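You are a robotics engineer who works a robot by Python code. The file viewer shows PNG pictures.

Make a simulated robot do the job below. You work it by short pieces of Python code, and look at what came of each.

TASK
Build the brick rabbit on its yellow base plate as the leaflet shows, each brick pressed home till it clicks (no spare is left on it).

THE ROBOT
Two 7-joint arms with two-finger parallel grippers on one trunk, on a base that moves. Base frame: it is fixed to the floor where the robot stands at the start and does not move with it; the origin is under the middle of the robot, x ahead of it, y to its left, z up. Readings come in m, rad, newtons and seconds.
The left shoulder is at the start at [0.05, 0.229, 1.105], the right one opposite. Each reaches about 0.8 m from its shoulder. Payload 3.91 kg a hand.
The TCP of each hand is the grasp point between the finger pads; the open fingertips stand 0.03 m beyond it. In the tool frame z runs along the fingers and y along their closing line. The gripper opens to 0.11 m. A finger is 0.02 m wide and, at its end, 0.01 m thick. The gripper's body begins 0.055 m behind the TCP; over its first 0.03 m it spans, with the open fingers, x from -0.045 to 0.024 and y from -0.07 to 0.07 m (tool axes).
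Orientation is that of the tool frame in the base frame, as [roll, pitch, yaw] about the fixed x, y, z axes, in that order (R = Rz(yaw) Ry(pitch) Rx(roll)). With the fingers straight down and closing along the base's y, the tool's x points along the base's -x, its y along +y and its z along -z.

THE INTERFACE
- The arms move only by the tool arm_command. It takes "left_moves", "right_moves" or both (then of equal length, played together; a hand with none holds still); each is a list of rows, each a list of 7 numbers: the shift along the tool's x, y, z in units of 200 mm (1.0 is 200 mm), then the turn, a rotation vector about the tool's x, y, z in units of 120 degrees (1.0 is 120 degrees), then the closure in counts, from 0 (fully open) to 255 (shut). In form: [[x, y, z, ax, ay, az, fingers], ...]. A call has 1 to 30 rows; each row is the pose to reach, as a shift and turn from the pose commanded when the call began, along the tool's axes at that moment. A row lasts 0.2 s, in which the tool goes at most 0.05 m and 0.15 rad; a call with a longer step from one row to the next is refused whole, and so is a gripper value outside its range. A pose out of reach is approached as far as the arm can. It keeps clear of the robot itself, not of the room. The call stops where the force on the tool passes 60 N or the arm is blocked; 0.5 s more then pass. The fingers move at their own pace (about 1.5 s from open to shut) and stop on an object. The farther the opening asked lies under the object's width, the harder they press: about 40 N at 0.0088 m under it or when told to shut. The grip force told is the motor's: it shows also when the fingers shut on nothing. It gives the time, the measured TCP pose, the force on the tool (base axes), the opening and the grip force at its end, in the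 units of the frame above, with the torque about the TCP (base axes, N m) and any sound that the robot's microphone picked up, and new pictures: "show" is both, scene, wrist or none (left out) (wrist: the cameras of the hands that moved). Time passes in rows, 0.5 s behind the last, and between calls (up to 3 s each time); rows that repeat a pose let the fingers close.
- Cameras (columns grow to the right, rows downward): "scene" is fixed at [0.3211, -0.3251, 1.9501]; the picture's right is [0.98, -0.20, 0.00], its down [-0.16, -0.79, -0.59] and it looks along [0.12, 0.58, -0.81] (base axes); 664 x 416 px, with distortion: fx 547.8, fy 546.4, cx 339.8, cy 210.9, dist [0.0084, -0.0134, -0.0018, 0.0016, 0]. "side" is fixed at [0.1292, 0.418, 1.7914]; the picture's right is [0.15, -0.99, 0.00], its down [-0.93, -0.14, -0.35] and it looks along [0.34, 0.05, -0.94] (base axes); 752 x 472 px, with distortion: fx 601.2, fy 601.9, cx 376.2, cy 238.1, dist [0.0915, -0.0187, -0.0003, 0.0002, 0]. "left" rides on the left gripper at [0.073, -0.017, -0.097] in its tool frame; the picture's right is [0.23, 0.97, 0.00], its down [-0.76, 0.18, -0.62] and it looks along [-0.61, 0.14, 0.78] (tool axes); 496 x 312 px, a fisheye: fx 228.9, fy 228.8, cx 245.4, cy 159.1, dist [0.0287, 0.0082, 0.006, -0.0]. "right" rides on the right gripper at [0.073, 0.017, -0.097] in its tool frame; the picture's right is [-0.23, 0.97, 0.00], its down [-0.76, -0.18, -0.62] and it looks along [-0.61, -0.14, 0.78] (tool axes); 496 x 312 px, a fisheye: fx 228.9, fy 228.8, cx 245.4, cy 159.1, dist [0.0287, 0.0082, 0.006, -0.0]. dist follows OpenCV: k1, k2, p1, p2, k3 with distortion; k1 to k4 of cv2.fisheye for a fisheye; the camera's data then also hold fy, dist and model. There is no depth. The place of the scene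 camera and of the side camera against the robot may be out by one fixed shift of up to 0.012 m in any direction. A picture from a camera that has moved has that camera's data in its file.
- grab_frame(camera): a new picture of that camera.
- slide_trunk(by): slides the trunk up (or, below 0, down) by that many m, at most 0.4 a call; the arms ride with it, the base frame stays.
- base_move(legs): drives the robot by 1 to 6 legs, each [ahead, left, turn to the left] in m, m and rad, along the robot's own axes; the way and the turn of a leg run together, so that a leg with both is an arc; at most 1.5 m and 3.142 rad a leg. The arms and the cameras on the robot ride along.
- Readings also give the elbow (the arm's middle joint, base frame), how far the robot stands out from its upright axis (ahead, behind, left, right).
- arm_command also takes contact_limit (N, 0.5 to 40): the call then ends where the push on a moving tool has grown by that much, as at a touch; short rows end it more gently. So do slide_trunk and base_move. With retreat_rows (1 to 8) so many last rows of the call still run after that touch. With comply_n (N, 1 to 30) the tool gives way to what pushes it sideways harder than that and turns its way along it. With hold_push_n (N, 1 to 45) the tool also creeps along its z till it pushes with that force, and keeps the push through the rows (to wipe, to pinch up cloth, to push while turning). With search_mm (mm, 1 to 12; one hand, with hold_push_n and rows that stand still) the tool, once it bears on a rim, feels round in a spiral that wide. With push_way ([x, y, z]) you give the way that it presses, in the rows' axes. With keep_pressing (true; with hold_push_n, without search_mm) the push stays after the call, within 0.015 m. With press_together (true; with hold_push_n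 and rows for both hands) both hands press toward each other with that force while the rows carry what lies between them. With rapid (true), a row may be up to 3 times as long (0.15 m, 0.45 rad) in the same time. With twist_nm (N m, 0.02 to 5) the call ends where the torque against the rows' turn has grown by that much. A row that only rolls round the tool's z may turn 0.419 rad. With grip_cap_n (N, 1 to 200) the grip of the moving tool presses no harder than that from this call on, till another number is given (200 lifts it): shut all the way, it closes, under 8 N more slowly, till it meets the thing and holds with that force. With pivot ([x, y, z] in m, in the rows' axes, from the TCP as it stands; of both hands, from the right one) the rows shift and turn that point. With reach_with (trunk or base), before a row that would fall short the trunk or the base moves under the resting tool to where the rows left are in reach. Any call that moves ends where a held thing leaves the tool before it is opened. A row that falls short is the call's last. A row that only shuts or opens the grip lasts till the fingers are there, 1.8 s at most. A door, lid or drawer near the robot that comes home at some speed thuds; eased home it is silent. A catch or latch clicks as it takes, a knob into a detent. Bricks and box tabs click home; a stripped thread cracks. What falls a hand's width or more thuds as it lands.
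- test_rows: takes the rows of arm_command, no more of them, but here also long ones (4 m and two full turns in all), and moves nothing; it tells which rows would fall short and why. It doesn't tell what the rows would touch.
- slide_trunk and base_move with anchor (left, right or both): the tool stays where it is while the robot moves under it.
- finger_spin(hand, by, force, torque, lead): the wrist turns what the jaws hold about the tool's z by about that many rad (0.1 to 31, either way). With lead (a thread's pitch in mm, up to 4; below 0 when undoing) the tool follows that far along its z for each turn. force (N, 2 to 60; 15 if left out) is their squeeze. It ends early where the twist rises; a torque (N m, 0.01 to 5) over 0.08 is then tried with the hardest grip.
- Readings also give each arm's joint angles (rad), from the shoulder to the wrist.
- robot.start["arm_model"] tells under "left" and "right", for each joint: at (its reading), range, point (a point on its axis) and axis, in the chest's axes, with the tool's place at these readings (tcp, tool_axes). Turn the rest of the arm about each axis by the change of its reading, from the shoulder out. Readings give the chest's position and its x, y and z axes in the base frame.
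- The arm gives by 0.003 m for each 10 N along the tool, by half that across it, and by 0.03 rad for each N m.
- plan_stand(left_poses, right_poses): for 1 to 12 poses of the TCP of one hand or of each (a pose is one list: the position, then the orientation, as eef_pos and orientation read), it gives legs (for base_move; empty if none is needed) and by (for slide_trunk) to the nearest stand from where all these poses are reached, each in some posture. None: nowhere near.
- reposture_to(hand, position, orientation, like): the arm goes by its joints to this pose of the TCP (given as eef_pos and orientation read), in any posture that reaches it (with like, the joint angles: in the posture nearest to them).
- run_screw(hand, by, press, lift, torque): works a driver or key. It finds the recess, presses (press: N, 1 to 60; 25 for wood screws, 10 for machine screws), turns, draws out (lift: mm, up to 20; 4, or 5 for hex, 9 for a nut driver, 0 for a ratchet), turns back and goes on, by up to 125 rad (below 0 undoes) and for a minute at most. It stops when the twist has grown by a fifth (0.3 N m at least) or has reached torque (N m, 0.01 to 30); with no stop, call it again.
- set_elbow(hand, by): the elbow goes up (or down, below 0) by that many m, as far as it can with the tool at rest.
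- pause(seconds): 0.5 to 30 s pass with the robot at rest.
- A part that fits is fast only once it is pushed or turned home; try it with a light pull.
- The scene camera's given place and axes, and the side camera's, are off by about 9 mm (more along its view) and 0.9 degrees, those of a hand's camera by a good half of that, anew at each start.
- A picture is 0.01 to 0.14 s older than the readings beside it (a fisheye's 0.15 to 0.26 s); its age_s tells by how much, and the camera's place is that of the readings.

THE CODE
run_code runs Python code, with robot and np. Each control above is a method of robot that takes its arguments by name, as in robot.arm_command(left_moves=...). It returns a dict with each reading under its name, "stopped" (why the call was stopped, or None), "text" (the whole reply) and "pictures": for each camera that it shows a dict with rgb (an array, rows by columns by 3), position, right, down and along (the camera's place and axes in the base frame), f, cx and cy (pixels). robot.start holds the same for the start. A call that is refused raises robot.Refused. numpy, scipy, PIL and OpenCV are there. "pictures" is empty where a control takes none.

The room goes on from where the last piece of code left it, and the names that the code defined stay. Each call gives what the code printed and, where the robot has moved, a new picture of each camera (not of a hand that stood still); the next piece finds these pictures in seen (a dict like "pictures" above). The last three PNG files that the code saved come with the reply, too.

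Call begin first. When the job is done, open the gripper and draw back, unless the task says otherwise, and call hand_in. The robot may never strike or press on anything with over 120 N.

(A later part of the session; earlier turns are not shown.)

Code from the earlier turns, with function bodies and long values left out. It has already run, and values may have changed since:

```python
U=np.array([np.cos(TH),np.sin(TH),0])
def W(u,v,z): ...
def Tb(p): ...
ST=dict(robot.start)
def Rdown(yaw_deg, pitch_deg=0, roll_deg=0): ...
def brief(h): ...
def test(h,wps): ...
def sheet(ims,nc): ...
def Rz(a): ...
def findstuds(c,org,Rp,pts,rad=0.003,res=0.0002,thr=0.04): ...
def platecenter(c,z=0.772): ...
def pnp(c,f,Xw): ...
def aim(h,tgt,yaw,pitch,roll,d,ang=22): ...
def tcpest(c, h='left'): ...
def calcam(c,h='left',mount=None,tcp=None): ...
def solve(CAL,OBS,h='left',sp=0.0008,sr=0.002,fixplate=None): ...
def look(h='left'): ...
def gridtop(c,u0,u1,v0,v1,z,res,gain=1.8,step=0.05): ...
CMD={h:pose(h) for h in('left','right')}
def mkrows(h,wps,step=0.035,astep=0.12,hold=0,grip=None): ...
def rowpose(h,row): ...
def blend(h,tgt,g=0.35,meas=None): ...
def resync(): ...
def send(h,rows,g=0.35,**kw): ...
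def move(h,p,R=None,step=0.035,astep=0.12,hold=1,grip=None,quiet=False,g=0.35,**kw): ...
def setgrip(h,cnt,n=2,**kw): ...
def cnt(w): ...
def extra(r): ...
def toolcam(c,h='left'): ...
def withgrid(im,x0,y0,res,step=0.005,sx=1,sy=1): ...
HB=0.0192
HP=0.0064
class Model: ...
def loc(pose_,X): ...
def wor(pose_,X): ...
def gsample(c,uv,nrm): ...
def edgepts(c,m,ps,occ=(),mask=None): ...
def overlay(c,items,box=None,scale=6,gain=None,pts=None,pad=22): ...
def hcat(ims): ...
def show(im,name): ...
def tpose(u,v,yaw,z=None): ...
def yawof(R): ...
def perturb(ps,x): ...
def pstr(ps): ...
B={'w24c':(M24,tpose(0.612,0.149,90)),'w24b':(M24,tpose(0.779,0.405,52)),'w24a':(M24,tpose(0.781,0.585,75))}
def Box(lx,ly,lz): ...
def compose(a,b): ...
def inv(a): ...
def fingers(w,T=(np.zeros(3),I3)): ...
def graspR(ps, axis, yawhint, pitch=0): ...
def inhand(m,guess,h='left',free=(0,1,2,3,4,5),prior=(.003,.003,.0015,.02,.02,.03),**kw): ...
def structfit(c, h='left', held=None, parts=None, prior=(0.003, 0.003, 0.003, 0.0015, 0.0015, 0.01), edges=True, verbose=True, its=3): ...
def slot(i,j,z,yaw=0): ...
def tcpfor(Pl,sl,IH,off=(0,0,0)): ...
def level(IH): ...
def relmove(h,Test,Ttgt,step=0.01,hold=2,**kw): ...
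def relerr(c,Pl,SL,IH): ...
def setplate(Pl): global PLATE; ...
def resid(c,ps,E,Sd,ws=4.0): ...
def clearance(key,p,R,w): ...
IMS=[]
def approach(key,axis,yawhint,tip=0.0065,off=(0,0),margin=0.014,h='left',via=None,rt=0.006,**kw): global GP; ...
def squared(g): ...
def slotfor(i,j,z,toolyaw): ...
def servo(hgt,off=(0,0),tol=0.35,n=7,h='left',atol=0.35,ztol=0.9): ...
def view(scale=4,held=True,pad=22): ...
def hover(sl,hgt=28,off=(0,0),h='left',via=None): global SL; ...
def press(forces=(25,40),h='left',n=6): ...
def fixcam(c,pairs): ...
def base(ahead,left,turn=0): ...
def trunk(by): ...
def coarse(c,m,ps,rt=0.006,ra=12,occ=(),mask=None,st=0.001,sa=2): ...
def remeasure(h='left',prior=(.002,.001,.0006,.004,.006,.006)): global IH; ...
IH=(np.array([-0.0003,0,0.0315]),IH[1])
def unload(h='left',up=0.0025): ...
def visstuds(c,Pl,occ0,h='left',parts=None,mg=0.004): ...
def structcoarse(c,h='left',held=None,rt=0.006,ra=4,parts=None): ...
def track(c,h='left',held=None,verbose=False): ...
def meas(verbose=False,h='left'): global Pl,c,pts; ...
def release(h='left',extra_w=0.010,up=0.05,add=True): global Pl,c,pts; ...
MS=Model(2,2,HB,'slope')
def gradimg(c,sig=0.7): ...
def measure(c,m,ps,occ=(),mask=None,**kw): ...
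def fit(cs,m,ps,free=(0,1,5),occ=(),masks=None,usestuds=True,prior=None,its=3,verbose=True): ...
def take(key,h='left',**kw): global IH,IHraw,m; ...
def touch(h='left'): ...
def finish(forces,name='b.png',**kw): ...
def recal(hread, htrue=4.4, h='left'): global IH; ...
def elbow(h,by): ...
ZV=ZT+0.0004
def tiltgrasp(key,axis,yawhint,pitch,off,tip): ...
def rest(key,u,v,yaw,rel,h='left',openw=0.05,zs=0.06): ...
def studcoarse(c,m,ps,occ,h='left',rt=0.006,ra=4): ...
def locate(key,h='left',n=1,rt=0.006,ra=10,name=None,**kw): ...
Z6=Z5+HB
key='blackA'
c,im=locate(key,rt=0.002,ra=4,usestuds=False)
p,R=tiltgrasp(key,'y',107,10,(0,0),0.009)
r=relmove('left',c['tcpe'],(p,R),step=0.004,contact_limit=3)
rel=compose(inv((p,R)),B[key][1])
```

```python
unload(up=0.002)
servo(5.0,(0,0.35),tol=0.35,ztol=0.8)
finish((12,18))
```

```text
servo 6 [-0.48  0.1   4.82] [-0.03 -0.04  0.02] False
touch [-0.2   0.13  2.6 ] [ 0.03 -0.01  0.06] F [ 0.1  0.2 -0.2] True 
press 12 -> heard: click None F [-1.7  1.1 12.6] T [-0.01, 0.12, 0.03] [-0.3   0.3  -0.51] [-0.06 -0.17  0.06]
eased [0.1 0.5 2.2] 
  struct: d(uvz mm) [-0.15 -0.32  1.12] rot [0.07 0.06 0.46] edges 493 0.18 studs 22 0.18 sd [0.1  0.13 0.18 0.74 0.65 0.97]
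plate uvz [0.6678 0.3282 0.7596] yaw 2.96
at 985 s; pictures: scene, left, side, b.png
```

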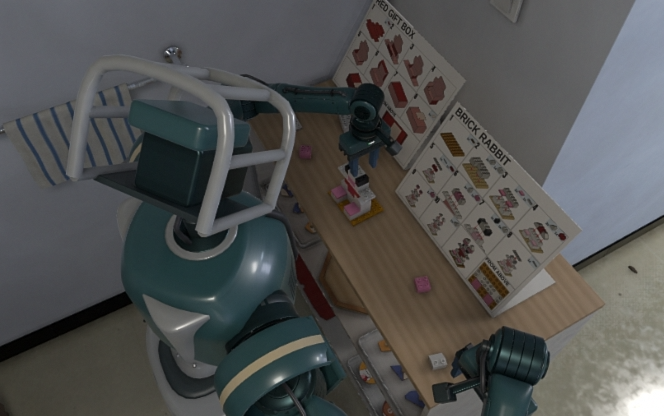

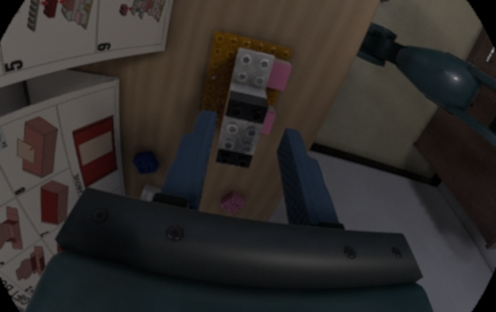

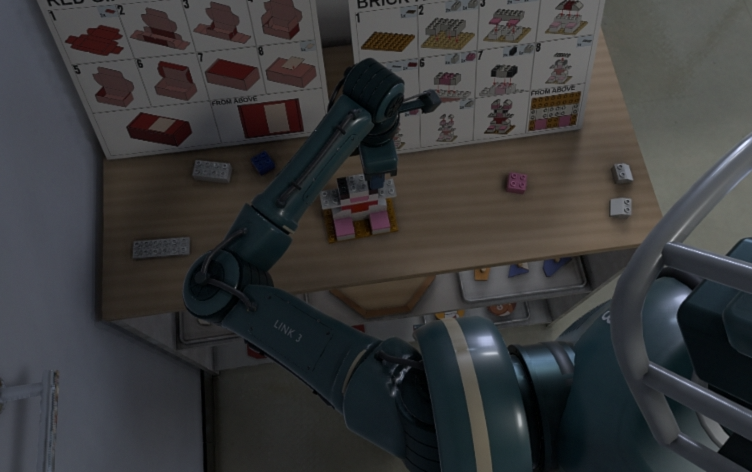

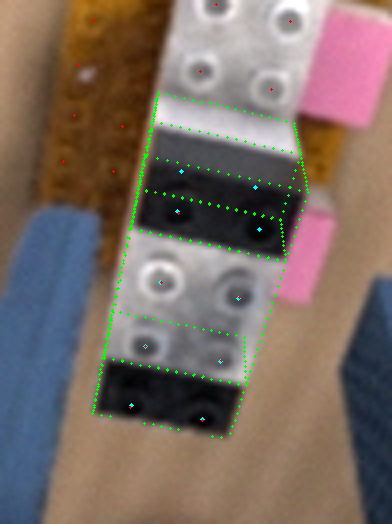

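```python
Z7=Z6+HB
move('left',W(0.68,0.48,0.97),Rdown(87),quiet=True)
SAFEZ=0.86
move('left',W(0.655,0.62,0.88),Rdown(87))
if approach('pl26','y',87,tip=0.0010):
    take('pl26'); show(hcat(IMS),'a.png'); SAFEZ=0.96
    move('left',W(0.655,0.60,0.89),quiet=True); move('left',W(0.68,0.50,0.96),quiet=True); print(brief('left'))
    if hover(slotfor(0,0,Z7,90),22):
        servo(12,tol=0.6); servo(5.6,atol=0.3); e=touch(); show(view(),'b.png')
else: show(hcat(IMS),'a.png')
```

```text
left uvz [0.6553 0.6194 0.8812] F(uvz) [-1.   0.4  0.1] w 0.0421 gf 0.1 elbow [0.36 0.58 1.12] err 1.4mm 0.42deg stopped: None 
clear [(np.float64(106.6), 'w24a'), (np.float64(112.1), 'p22B')] yaw 86.5
pl26 uvz [0.6489 0.684  0.7601] yaw 86.51 studs 12
pl26 uvz [0.6491 0.684  0.7601] yaw 86.66 studs 12
pl26 uvz [0.6477 0.6839 0.7601] yaw 86.63 studs 12
grasp offset (tool mm) [-0.85 -1.03  0.52] left uvz [0.6463 0.6839 0.7918] F(uvz) [-0.  -0.5 -0.1] w 0.0454 gf 0.1 elbow [0.4  0.55 1.08]
pl26 uvz [0.6482 0.6849 0.7601] yaw 86.57 studs 12
grasp offset (tool mm) [-0.01 -0.6   0.48]
left uvz [0.6471 0.6849 0.7913] F(uvz) [-0.2  0.1 -0.1] w 0.0307 gf 40.4 elbow [0.4  0.54 1.08] 
expected [ 0.07  0.   31.48]
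  fit: edges 121 0.28, studs 10 0.12 dil 0.10 sd [0.13 0.06 0.2 ]
in hand: pos mm [ 0.16 -0.28 31.1 ] rot vs guess (tool, deg) [0.2  0.01 0.07] w 0.0307
left uvz [0.6813 0.5022 0.9598] F(uvz) [ 0.5 -0.8 -0.4] w 0.0307 gf 40.2 elbow [0.39 0.57 1.12]
  struct: d(uvz mm) [ 0.01 -0.17  1.27] rot [-0.04  0.11 -0.04] edges 284 0.20 studs 18 0.12 sd [0.16 0.14 0.27 0.92 0.98 1.07]
hover [ 0.72 -0.14 21.15] [ 0.22 -0.06 -0.12]
   servo 1 [-0.15  0.   12.34] [ 0.22  0.01 -0.07] True
   servo 3 [0.02 0.14 5.28] [-0.08 -0.21 -0.02] True
touch [-0.13  0.2   2.96] [-0.04 -0.19 -0.16] F [-0.1  0.1  0.2] True
at 1013 s; pictures: scene, left, side, a.png, b.png
```

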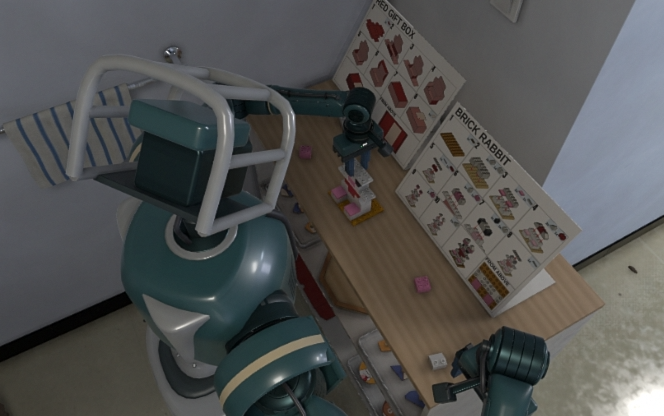

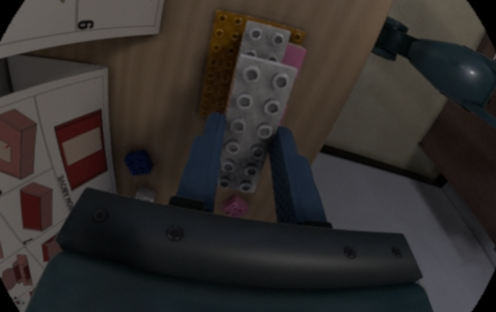

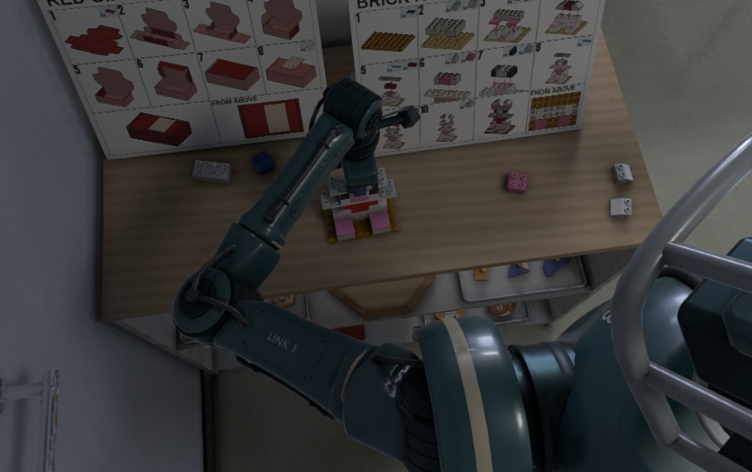

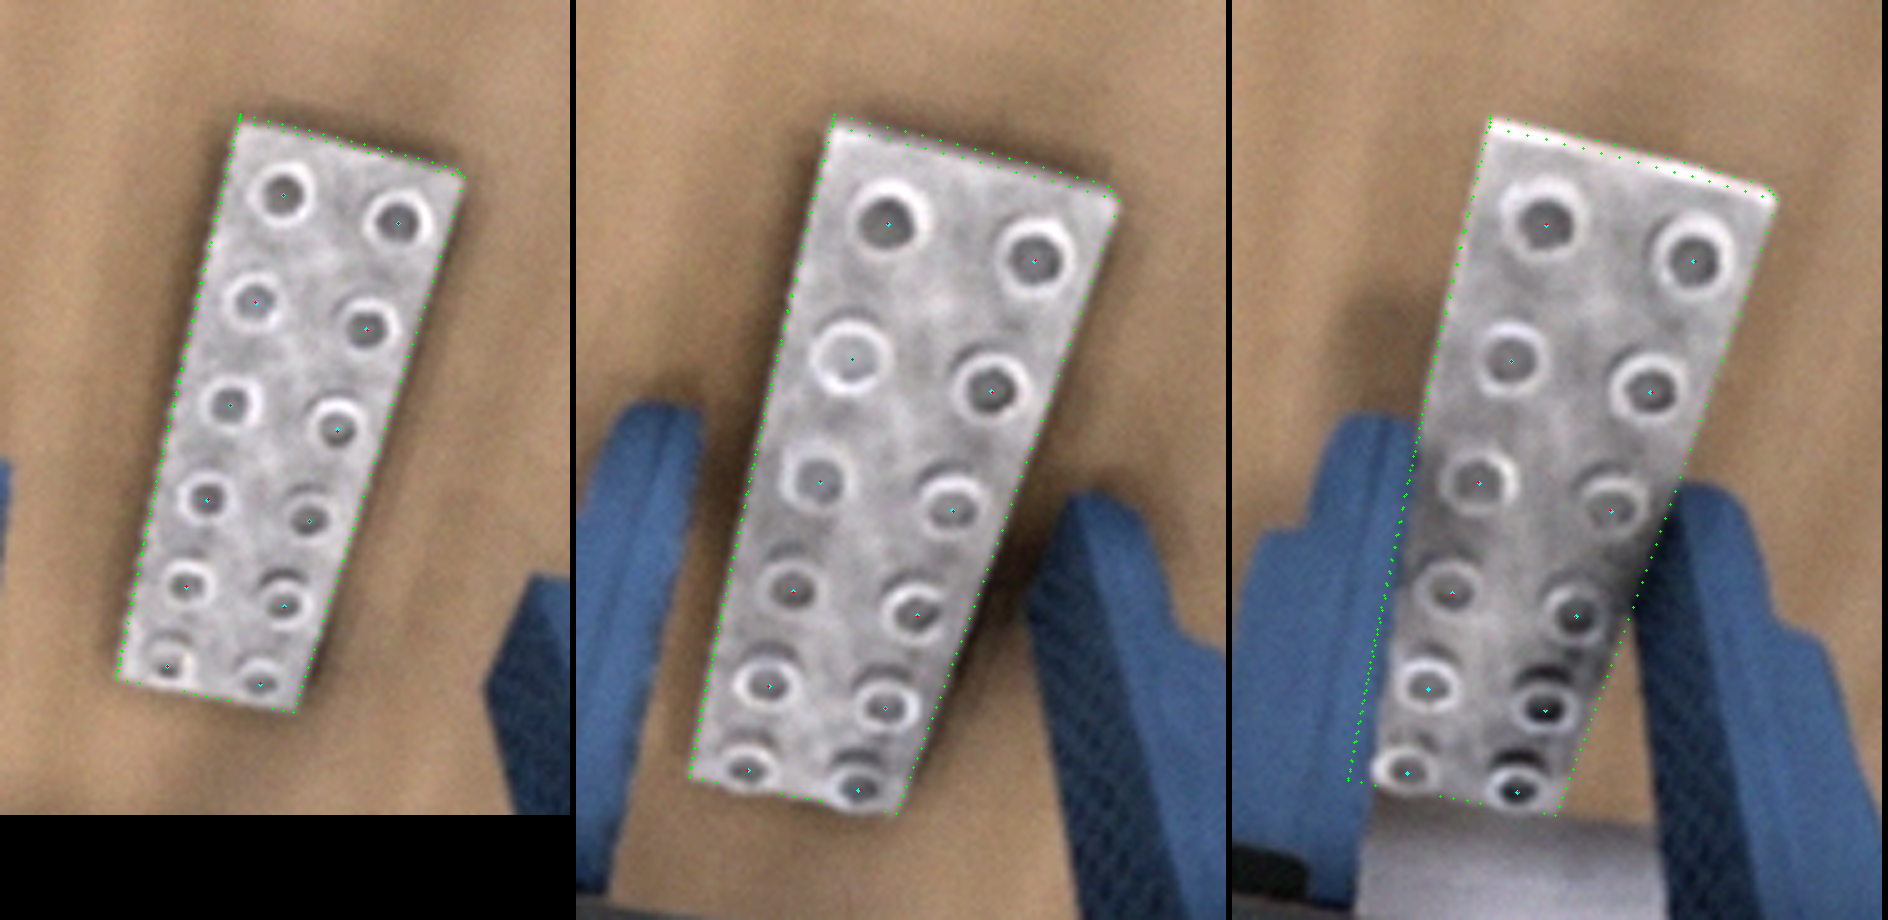

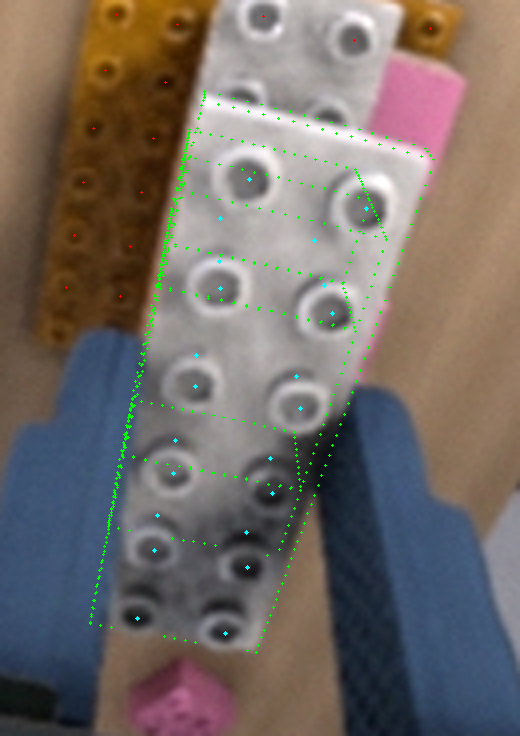

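```python
R=CMD['left'][1]; d=R.T@(-U*0.0005)
rows=[[float(x) for x in d*min(1,(i+1)/3)/0.2]+[0,0,0,255.] for i in range(6)]
r=send('left',rows,hold_push_n=29); ex=extra(r); print(ex,Tb(ST['left_ft_force']).round(1),ST['left_torque'])
e,a=meas(); print(e.round(2),a.round(2))
ok='click' in ex or press((34,))
if ok: release(); show(view(held=False),'b.png')
```

```text
heard: click [-3.3  1.  29.3] [0.05, 0.24, 0.01]
[ 0.07  0.15 -0.22] [-0.01 -0.69 -0.24]
eased [-0.2 -0.2  4.2] 
  struct: d(uvz mm) [ 0.16 -0.53  0.72] rot [-0.09  0.02  0.19] edges 498 0.20 studs 28 0.10 sd [0.08 0.08 0.16 0.53 0.51 0.76]
plate uvz [0.6676 0.3272 0.7596] yaw 2.94
at 1020 s; pictures: scene, left, side, b.png
```

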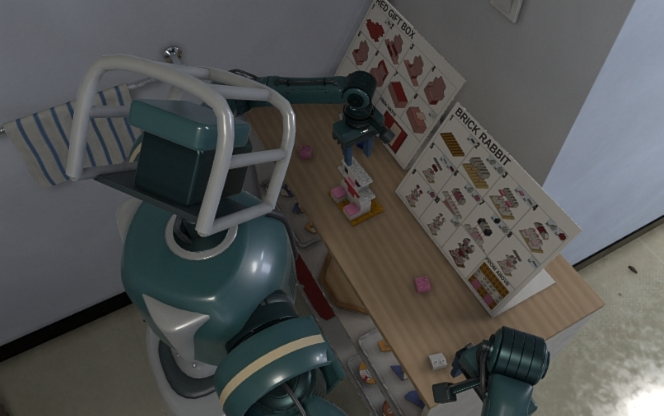

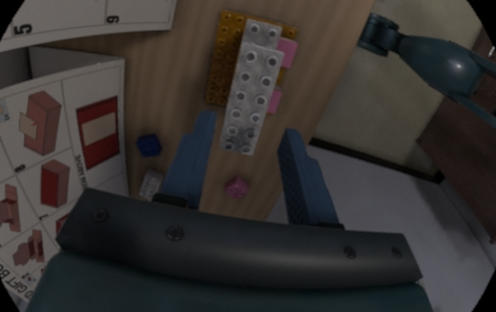

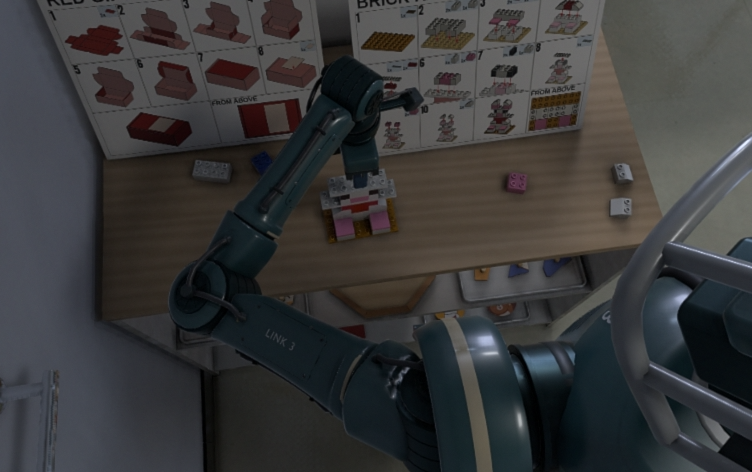

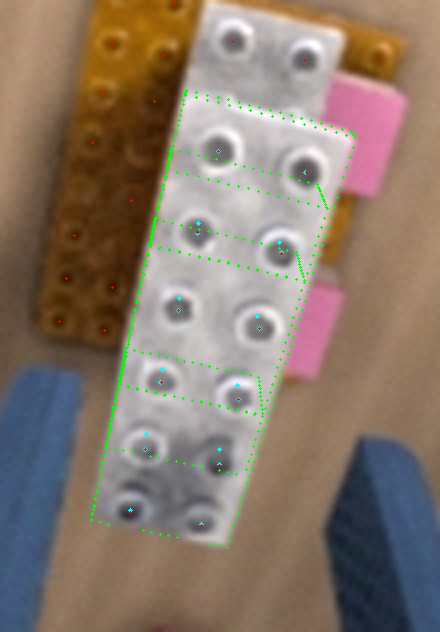

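```python
Z8=Z7+HP
move('left',W(0.67,0.50,0.975),Rdown(58),quiet=True)
SAFEZ=0.87
if approach('p22B','x',58,off=(0,-0.002)):
    take('p22B'); show(hcat(IMS),'a.png'); SAFEZ=0.975
    move('left',W(0.66,0.52,0.975),Rdown(80),quiet=True); print(brief('left'))
    if hover(slotfor(0,2,Z8,90),22):
        servo(12,tol=0.6); servo(5.6,(0,0.15)); finish((15,20))
else: show(hcat(IMS),'a.png')
```

```text
clear [(np.float64(105.1), 'w24a'), (np.float64(109.2), 'blue')] yaw 57.8
p22B uvz [0.6261 0.5422 0.7601] yaw -31.78 studs 4
p22B uvz [0.6261 0.5419 0.7601] yaw -32.17 studs 4
p22B uvz [0.6255 0.5422 0.7601] yaw -32.17 studs 4
grasp offset (tool mm) [ 0.16  1.31 -0.6 ] left uvz [0.625  0.5404 0.7964] F(uvz) [-0.5 -0.1  0.4] w 0.0454 gf 0.0 elbow [0.35 0.57 1.1 ]
left uvz [0.625  0.5404 0.7964] F(uvz) [0.5 0.6 0.5] w 0.0304 gf 40.2 elbow [0.35 0.57 1.1 ] 
expected [-1.9  0.  35.9]
  fit: edges 55 0.17, studs 4 0.33 dil -0.00 sd [0.12 0.23 0.34]
in hand: pos mm [-1.82 -0.43 36.06] rot vs guess (tool, deg) [ 0.02 -0.29  0.  ] w 0.0304
left uvz [0.66  0.52  0.976] F(uvz) [-0.   0.2 -0.6] w 0.0304 gf 40.4 elbow [0.36 0.57 1.13]
  struct: d(uvz mm) [-0.04 -0.31  1.38] rot [-0.04  0.02 -0.05] edges 288 0.14 studs 22 0.11 sd [0.09 0.06 0.2  0.52 0.54 1.02]
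hover [-0.55 -1.19 19.18] [ 0.21 -0.01  0.22]
   servo 2 [ 0.39  0.46 12.55] [-0.24  0.25 -0.35] True
   servo 6 [-0.26 -0.39  5.88] [-0.13 -0.14 -0.08] False
touch [0.05 0.05 3.43] [-0.11 -0.1  -0.08] F [-0.4 -0.7  0.2] True 
press 15 -> heard: click None F [-3.3  0.4 16.1] T [-0.1, 0.16, -0.05] [ 0.1   0.08 -0.03] [ 0.11 -0.05  0.04]
eased [0.4 0.1 2.4] 
  struct: d(uvz mm) [ 0.12 -0.38  0.88] rot [-0.12  0.07  0.44] edges 345 0.20 studs 25 0.09 sd [0.08 0.08 0.17 0.54 0.51 0.91]
plate uvz [0.6674 0.3285 0.7596] yaw 2.82
at 1055 s; pictures: scene, left, side, a.png, b.png
```

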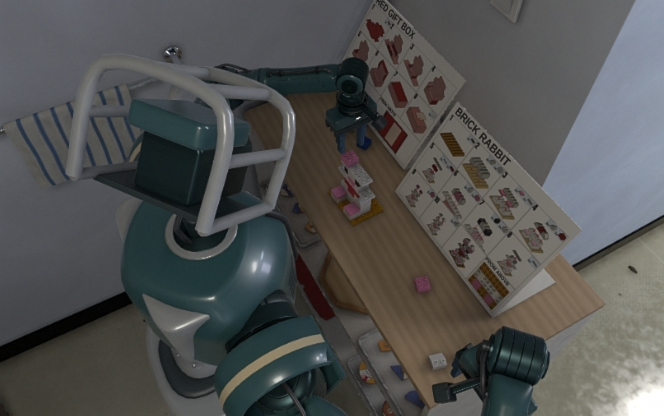

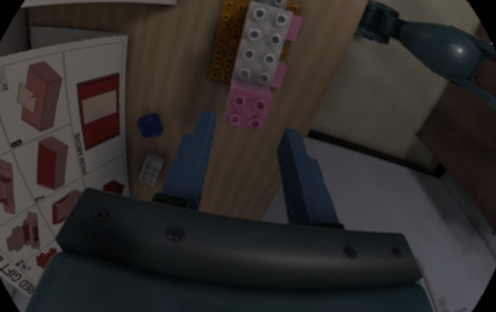

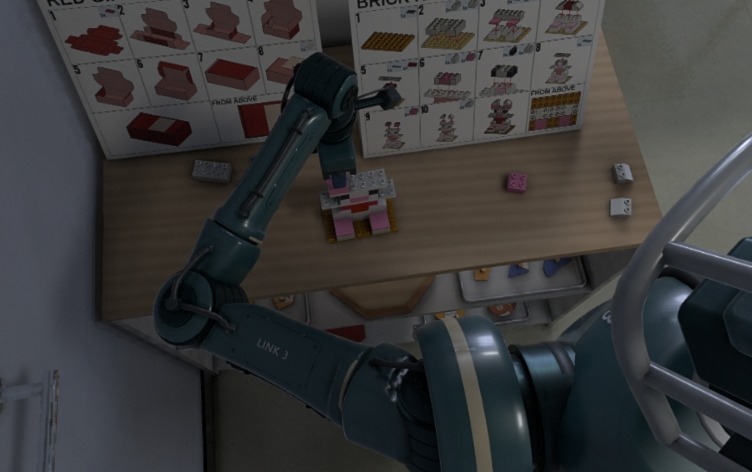

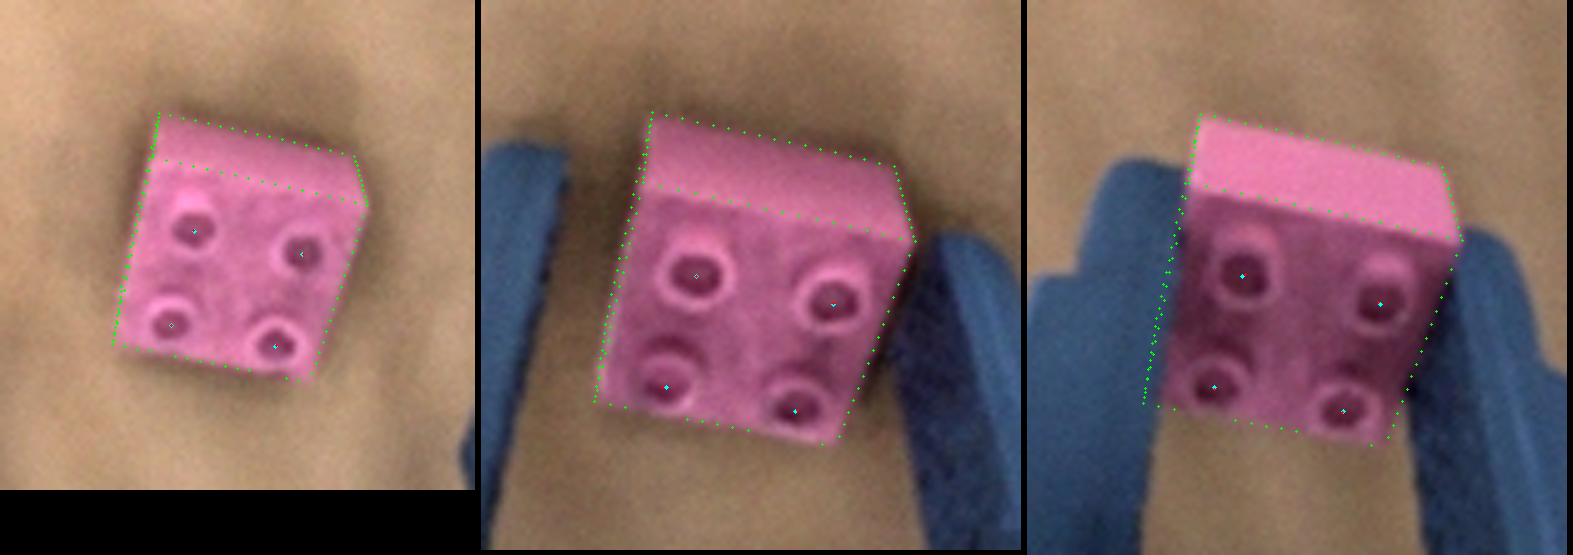

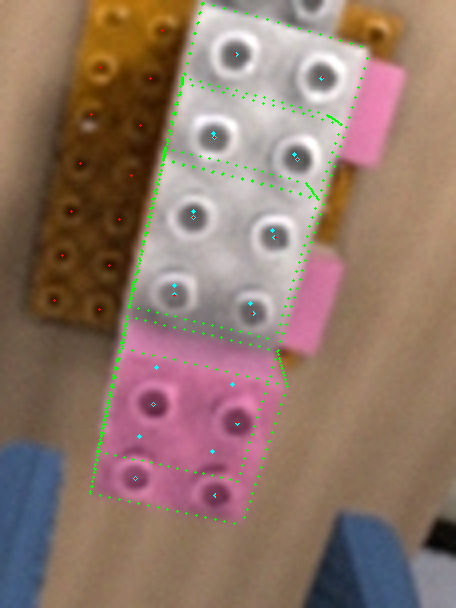

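```python
move('left',W(0.66,0.33,1.0),Rdown(80),quiet=True)
base(0,-0.15); print(brief('left'))
elbow('left',0.04)
move('left',W(0.675,0.08,0.98),Rdown(73))
SAFEZ=0.87
if approach('p22C','x',73,off=(0,0.002)):
    take('p22C'); show(hcat(IMS),'a.png'); SAFEZ=0.985
    move('left',W(0.67,0.08,0.985),Rdown(80),quiet=True); print(brief('left'))
    if hover(slotfor(0,-2,Z8,90),30):
        servo(12,tol=0.6); servo(5.6,(0,0.15)); finish((15,20))
else: show(hcat(IMS),'a.png')
```

```text
base None  [ 0.2209 -0.0906] -0.4
left uvz [0.6577 0.1798 1.0014] F(uvz) [-0.1  0.   0. ] w 0.0419 gf 0.1 elbow [0.45 0.38 1.12]
elbow None  [0.45 0.39 1.16] [1.328, 1.016, -1.283, 1.89, 1.471, -1.686, 2.257]
left uvz [0.6747 0.0793 0.9812] F(uvz) [-0.3  0.3  0.1] w 0.0419 gf 0.1 elbow [0.51 0.33 1.14] err 1.4mm 0.36deg stopped: None 
clear [(np.float64(149.5), 'slopeB'), (np.float64(157.6), 'slopeC')] yaw 73.0
p22C uvz [0.6822 0.0329 0.7601] yaw -18.15 studs 4
p22C uvz [0.6835 0.0324 0.7601] yaw -17.92 studs 4
p22C uvz [0.682  0.0324 0.7601] yaw -17.78 studs 4
grasp offset (tool mm) [ 0.45 -0.99 -0.08] left uvz [0.682  0.035  0.7967] F(uvz) [-0.2  0.2  0.4] w 0.0451 gf 0.1 elbow [0.52 0.27 1.06]
left uvz [0.682  0.0349 0.7968] F(uvz) [0.2 0.1 0.8] w 0.0303 gf 40.6 elbow [0.52 0.27 1.06] 
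expected [ 2.52  0.   36.41]
  fit: edges 64 0.10, studs 4 0.16 dil -0.14 sd [0.12 0.21 0.33]
in hand: pos mm [ 2.15 -0.29 36.79] rot vs guess (tool, deg) [ 0.16 -0.19  0.11] w 0.0303
left uvz [0.6717 0.0814 0.9833] F(uvz) [ 0.1 -0.2 -0.9] w 0.0303 gf 40.0 elbow [0.51 0.33 1.14]
  struct: d(uvz mm) [ 0.29 -0.29  1.65] rot [-0.07  0.08  0.02] edges 390 0.21 studs 16 0.12 sd [0.13 0.14 0.18 0.78 0.75 1.11]
hover [-0.42 -0.23 29.69] [-0.03 -0.16 -0.09]
   servo 1 [ 0.1  -0.49 11.9 ] [-0.11 -0.15 -0.14] True
   servo 5 [-0.21  0.4   5.82] [ 0.03  0.13 -0.34] True
touch [-0.23  0.04  3.55] [ 0.06  0.11 -0.27] F [ 0.1  0.1 -0.2] True 
press 15 -> heard: click None F [-1.5 -0.1 15.1] T [0.04, 0.14, 0.0] [-0.1   0.01  0.13] [ 0.17 -0.21  0.01]
eased [0.1 0.3 2.5] 
  struct: d(uvz mm) [ 0.09 -0.28  0.91] rot [-0.09  0.09  0.12] edges 478 0.18 studs 27 0.13 sd [0.09 0.11 0.17 0.54 0.52 0.86]
plate uvz [0.6668 0.329  0.7596] yaw 2.83
at 1092 s; pictures: scene, right, left, side, a.png, b.png
```

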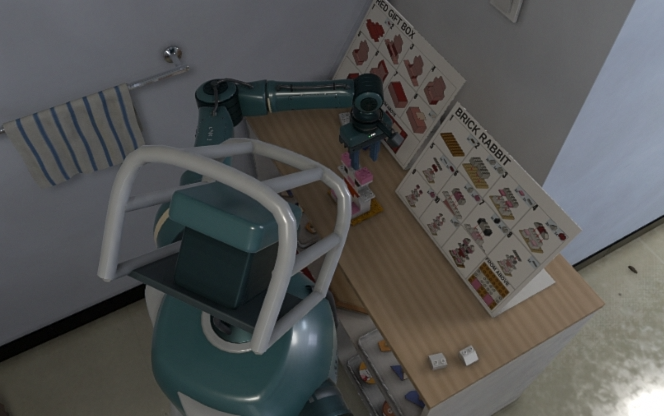

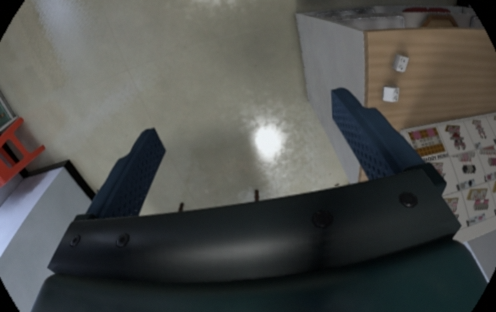

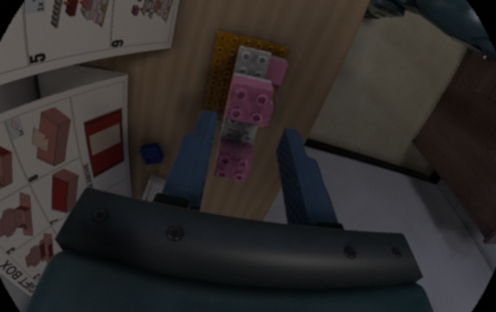

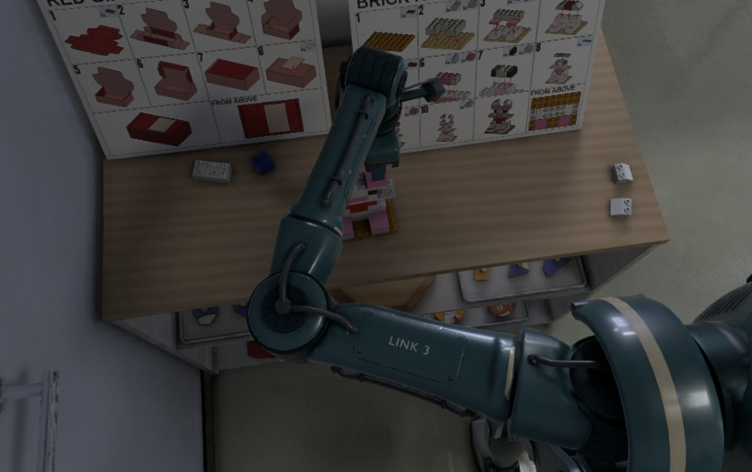

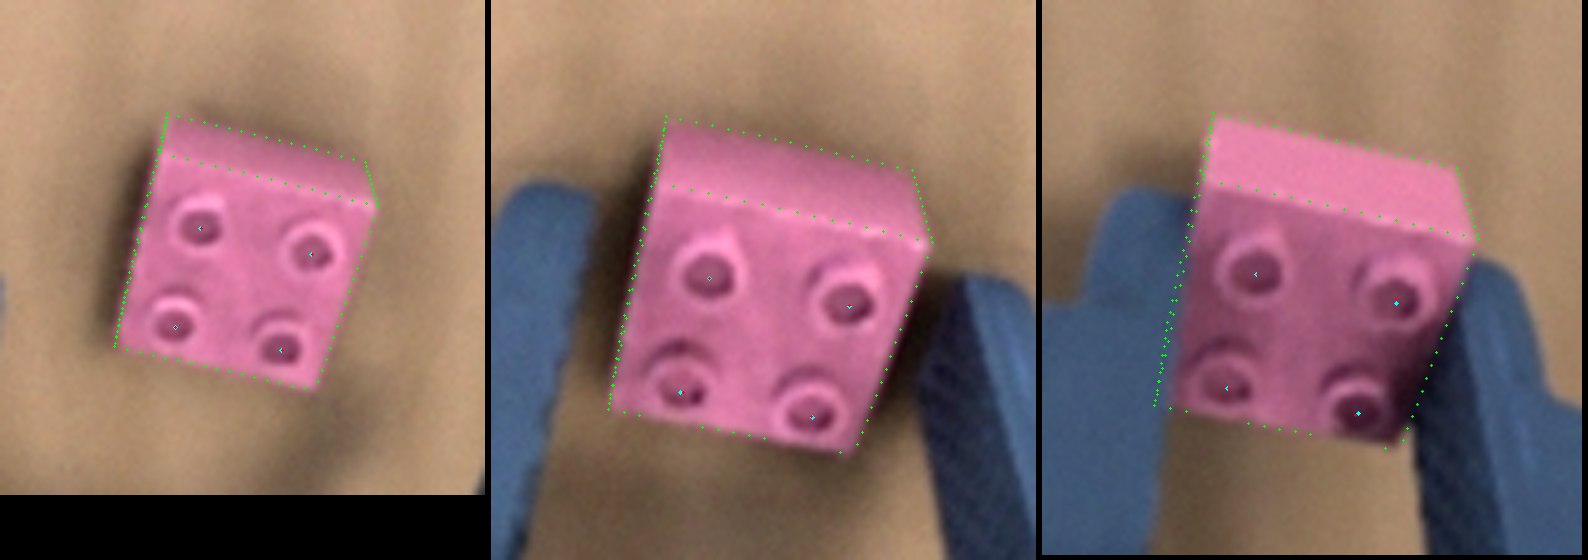

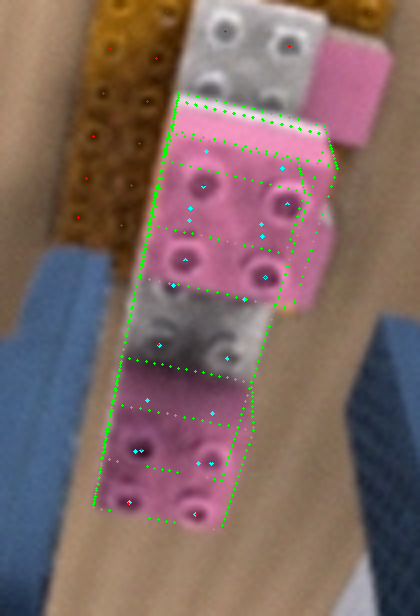

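```python
move('left',W(0.66,0.27,1.0),Rdown(85),quiet=True)
move('left',W(0.65,0.0,0.99),Rdown(85),quiet=True)
move('left',W(0.64,-0.12,0.87),Rdown(85),grip=cnt(0.10),hold=5)
c=look(); show(gridtop(c,0.56,0.73,-0.22,-0.08,ZV+HB,0.0002,1.6,step=0.02),'a.png')
```

```text
left uvz [ 0.6393 -0.1215  0.8712] F(uvz) [ 0.   0.  -0.5] w 0.1000 gf 0.0 elbow [0.55 0.17 1.07] err 2.1mm 0.19deg stopped: None
at 1098 s; pictures: scene, left, side, a.png
```

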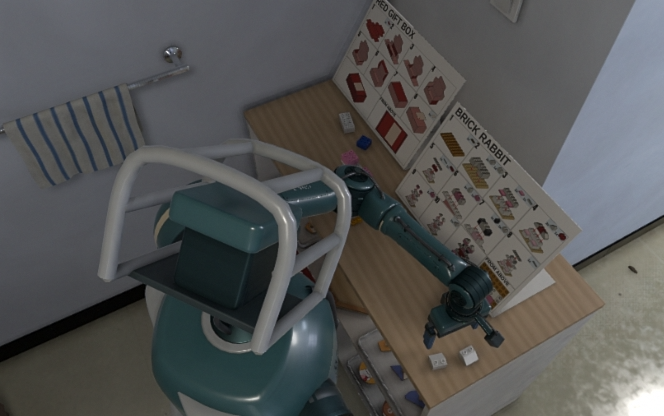

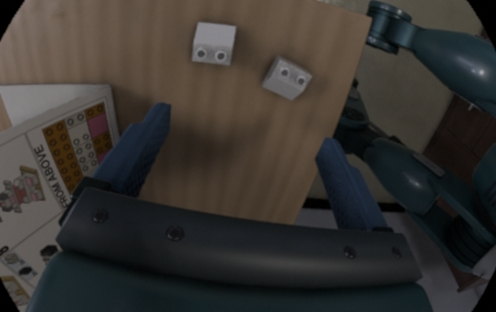

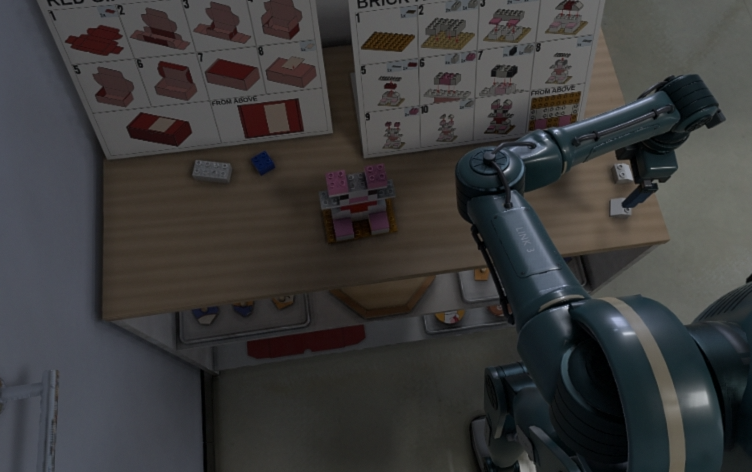

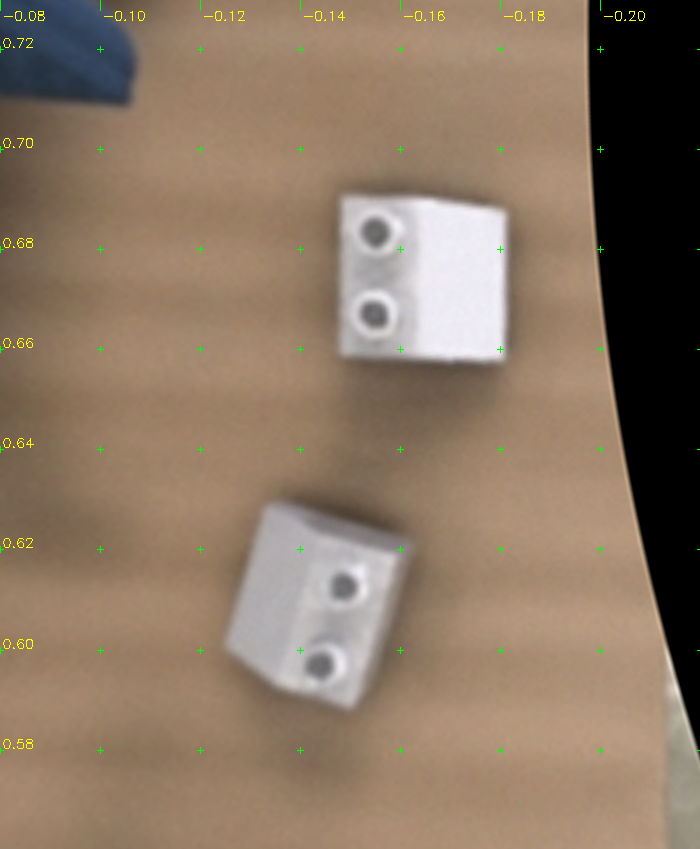

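```python
B['slopeB']=(MS,tpose(0.6745,-0.164,-90.6,ZV)); B['slopeC']=(MS,tpose(0.6075,-0.139,73.5,ZV))
Z9=Z8+HB; SAFEZ=0.86
if approach('slopeC','y',74,off=(-0.002,0),rt=0.003):
    take('slopeC'); show(hcat(IMS),'a.png'); SAFEZ=0.995
    move('left',W(0.64,-0.05,0.995),Rdown(85),quiet=True); print(brief('left'))
    sl=slotfor(0,2,Z9,90); print('falls toward',sl[1][:,0].round())
    if sl[1][1,0]>0.9 and hover(sl,28):
        servo(12,tol=0.6); servo(5.6,(0,0.1)); finish((15,20))
else: show(hcat(IMS),'a.png')
```

```text
clear [(np.float64(16.9), 'slopeB'), (np.float64(386.5), 'plate')] yaw 73.5
slopeC uvz [ 0.6092 -0.139   0.7601] yaw 73.65 studs 2
slopeC uvz [ 0.609  -0.139   0.7601] yaw 73.56 studs 2
slopeC uvz [ 0.6092 -0.1394  0.7601] yaw 73.36 studs 2
grasp offset (tool mm) [ 1.1  -0.79 -0.74] left uvz [ 0.6072 -0.1404  0.7964] F(uvz) [-0.9 -0.3  0.5] w 0.0461 gf 0.1 elbow [0.53 0.15 1.04]
slopeC uvz [ 0.6088 -0.1391  0.7601] yaw 73.28 studs 2
grasp offset (tool mm) [-0.56  0.08 -0.07]
left uvz [ 0.6087 -0.1418  0.7959] F(uvz) [-0.1 -0.6 -0.6] w 0.0303 gf 40.7 elbow [0.54 0.14 1.04] 
expected [-2.58  0.   36.42]
  fit: edges 68 0.13, studs 2 0.17 dil 0.20 sd [0.25 0.14 0.42]
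in hand: pos mm [-2.63 -0.29 36.57] rot vs guess (tool, deg) [ 0.04 -0.45 -0.01] w 0.0303
left uvz [ 0.6418 -0.0525  0.9964] F(uvz) [0.4 0.2 0.5] w 0.0303 gf 40.3 elbow [0.56 0.23 1.13]
falls toward [0. 1. 0.]
  struct: d(uvz mm) [0.22 0.04 0.5 ] rot [-0.08  0.03 -0.18] edges 304 0.18 studs 23 0.13 sd [0.1  0.07 0.25 0.51 0.52 1.03]
hover [ 1.1  -1.34 29.7 ] [ 0.39 -0.15 -0.12]
   servo 2 [ 0.21  0.01 11.5 ] [-0.06  0.05 -0.06] True
   servo 1 [0.05 0.03 6.36] [-0.06  0.06 -0.04] True
touch [-0.07  0.27  3.14] [-0.06  0.07 -0.15] F [-0.1  0.1  0.5] True 
press 15 -> heard: click None F [-1.4 -0.4 13.6] T [0.05, 0.17, -0.03] [-0.01  0.24 -0.01] [ 0.2  -0.19 -0.08]
eased [-0.7  0.1  2.5] 
  struct: d(uvz mm) [0.15 0.17 0.1 ] rot [-0.11  0.07  0.07] edges 330 0.22 studs 24 0.08 sd [0.1  0.08 0.22 0.51 0.51 1.05]
plate uvz [0.666  0.3295 0.7596] yaw 2.78
at 1128 s; pictures: scene, left, side, a.png, b.png
```

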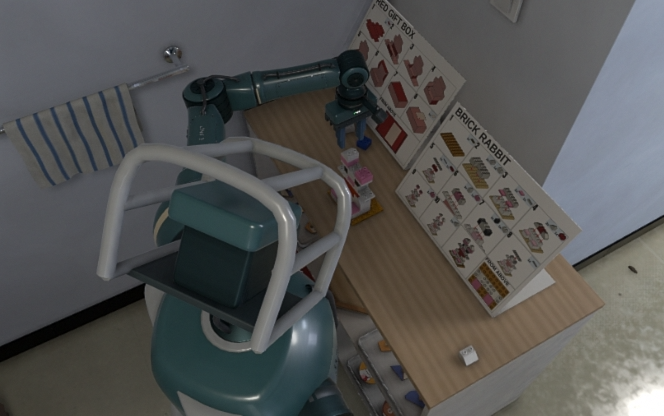

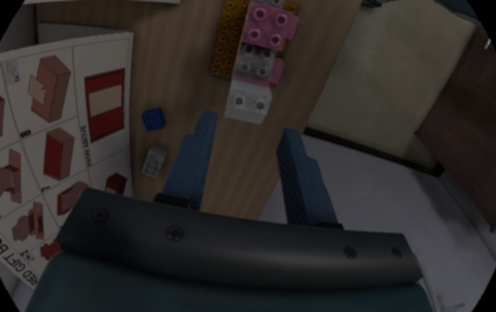

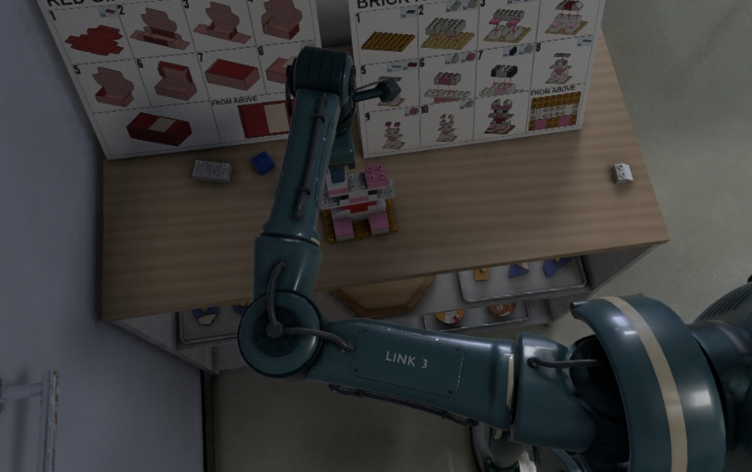

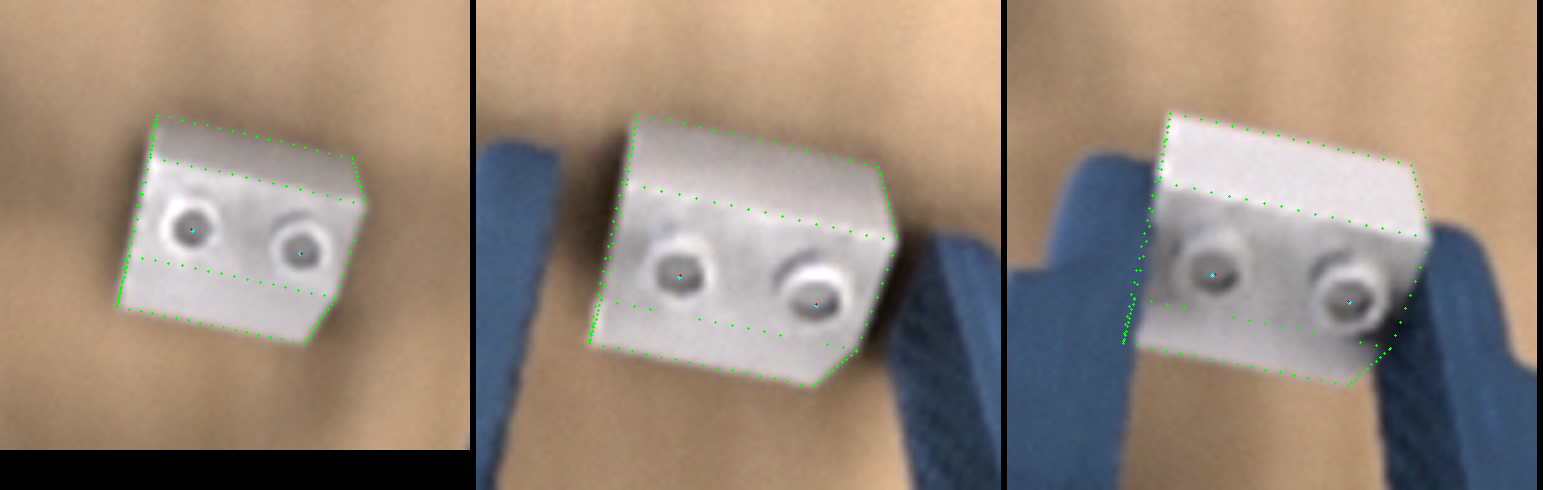

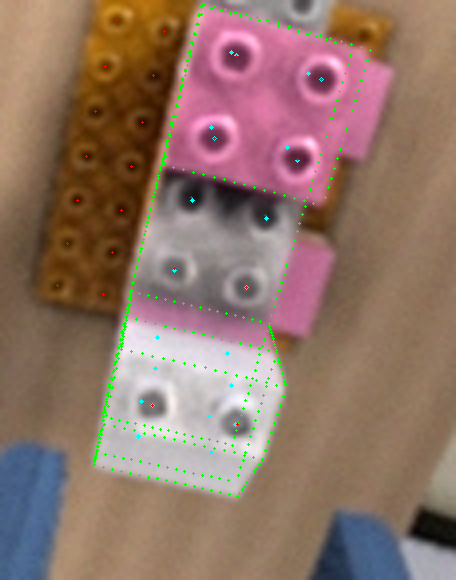

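```python
move('left',W(0.66,0.30,1.01),Rdown(89),quiet=True)
move('left',W(0.66,0.0,1.0),Rdown(89),quiet=True)
move('left',W(0.67,-0.13,0.89),Rdown(89))
SAFEZ=0.86
if approach('slopeB','y',89,off=(-0.002,0),rt=0.003):
    take('slopeB'); show(hcat(IMS),'a.png'); SAFEZ=1.0
    move('left',W(0.66,-0.05,1.0),Rdown(89),quiet=True); print(brief('left'))
    sl=slotfor(0,-2,Z9,90); print('falls toward',sl[1][:,0].round())
    if sl[1][1,0]<-0.9 and hover(sl,30):
        servo(12,tol=0.6); servo(5.6,(0,0.1)); finish((15,20))
else: show(hcat(IMS),'a.png')
```

```text
left uvz [ 0.6674 -0.1301  0.8911] F(uvz) [-0.1 -0.1 -0.5] w 0.0413 gf 0.0 elbow [0.55 0.15 1.08] err 2.8mm 0.25deg stopped: None 
clear [(np.float64(414.9), 'plate'), (np.float64(624.4), 'blue')] yaw 89.4
slopeB uvz [ 0.6748 -0.1637  0.7601] yaw -90.95 studs 2
slopeB uvz [ 0.6749 -0.1608  0.7601] yaw -91.34 studs 0
slopeB uvz [ 0.6743 -0.1608  0.7601] yaw -91.06 studs 0
grasp offset (tool mm) [-0.25  2.64  0.6 ] left uvz [ 0.6766 -0.1602  0.7967] F(uvz) [ 0.4 -0.  -0.5] w 0.0452 gf 0.1 elbow [0.54 0.1  1.04]
slopeB uvz [ 0.6748 -0.1601  0.7601] yaw -91.10 studs 0
grasp offset (tool mm) [-1.11 -0.35  1.13]
left uvz [ 0.675  -0.1599  0.7981] F(uvz) [ 0.1  0.2 -0.4] w 0.0304 gf 40.1 elbow [0.54 0.1  1.04] 
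expected [ 0.84  0.   37.63]
  fit: edges 38 0.13, studs 0 0.00 dil 0.11 sd [0.26 0.22 0.48]
in hand: pos mm [ 0.96 -0.13 37.38] rot vs guess (tool, deg) [0.01 0.01 0.02] w 0.0304
left uvz [ 0.6581 -0.0498  0.9988] F(uvz) [ 0.3 -0.4 -0.5] w 0.0304 gf 39.7 elbow [0.56 0.23 1.12]
falls toward [ 0. -1. -0.]
  struct: d(uvz mm) [ 0.2  -0.34  1.56] rot [-0.1   0.01  0.05] edges 385 0.19 studs 16 0.12 sd [0.15 0.14 0.21 0.75 0.78 1.25]
hover [ 0.42 -0.3  27.94] [-0.11  0.12 -0.2 ]
   servo 4 [ 0.16  0.12 11.14] [-0.01  0.02  0.03] True
   servo 1 [0.21 0.05 6.13] [-0.02  0.   -0.1 ] True
touch [-0.04 -0.2   3.67] [-0.02 -0.   -0.1 ] F [0.  0.4 0.4] True 
press 15 ->  None F [-2.8  0.2 15.7] T [0.13, 0.13, 0.03] [ 0.23 -0.38  3.63] [ 0.27 -0.22  0.1 ]
press 20 ->  None F [-1.4 -0.8 20.2] T [0.11, 0.25, 0.03] [ 0.17 -0.27  3.41] [ 0.23 -0.34  0.11]
at 1164 s; pictures: scene, left, side, a.png, b.png
```

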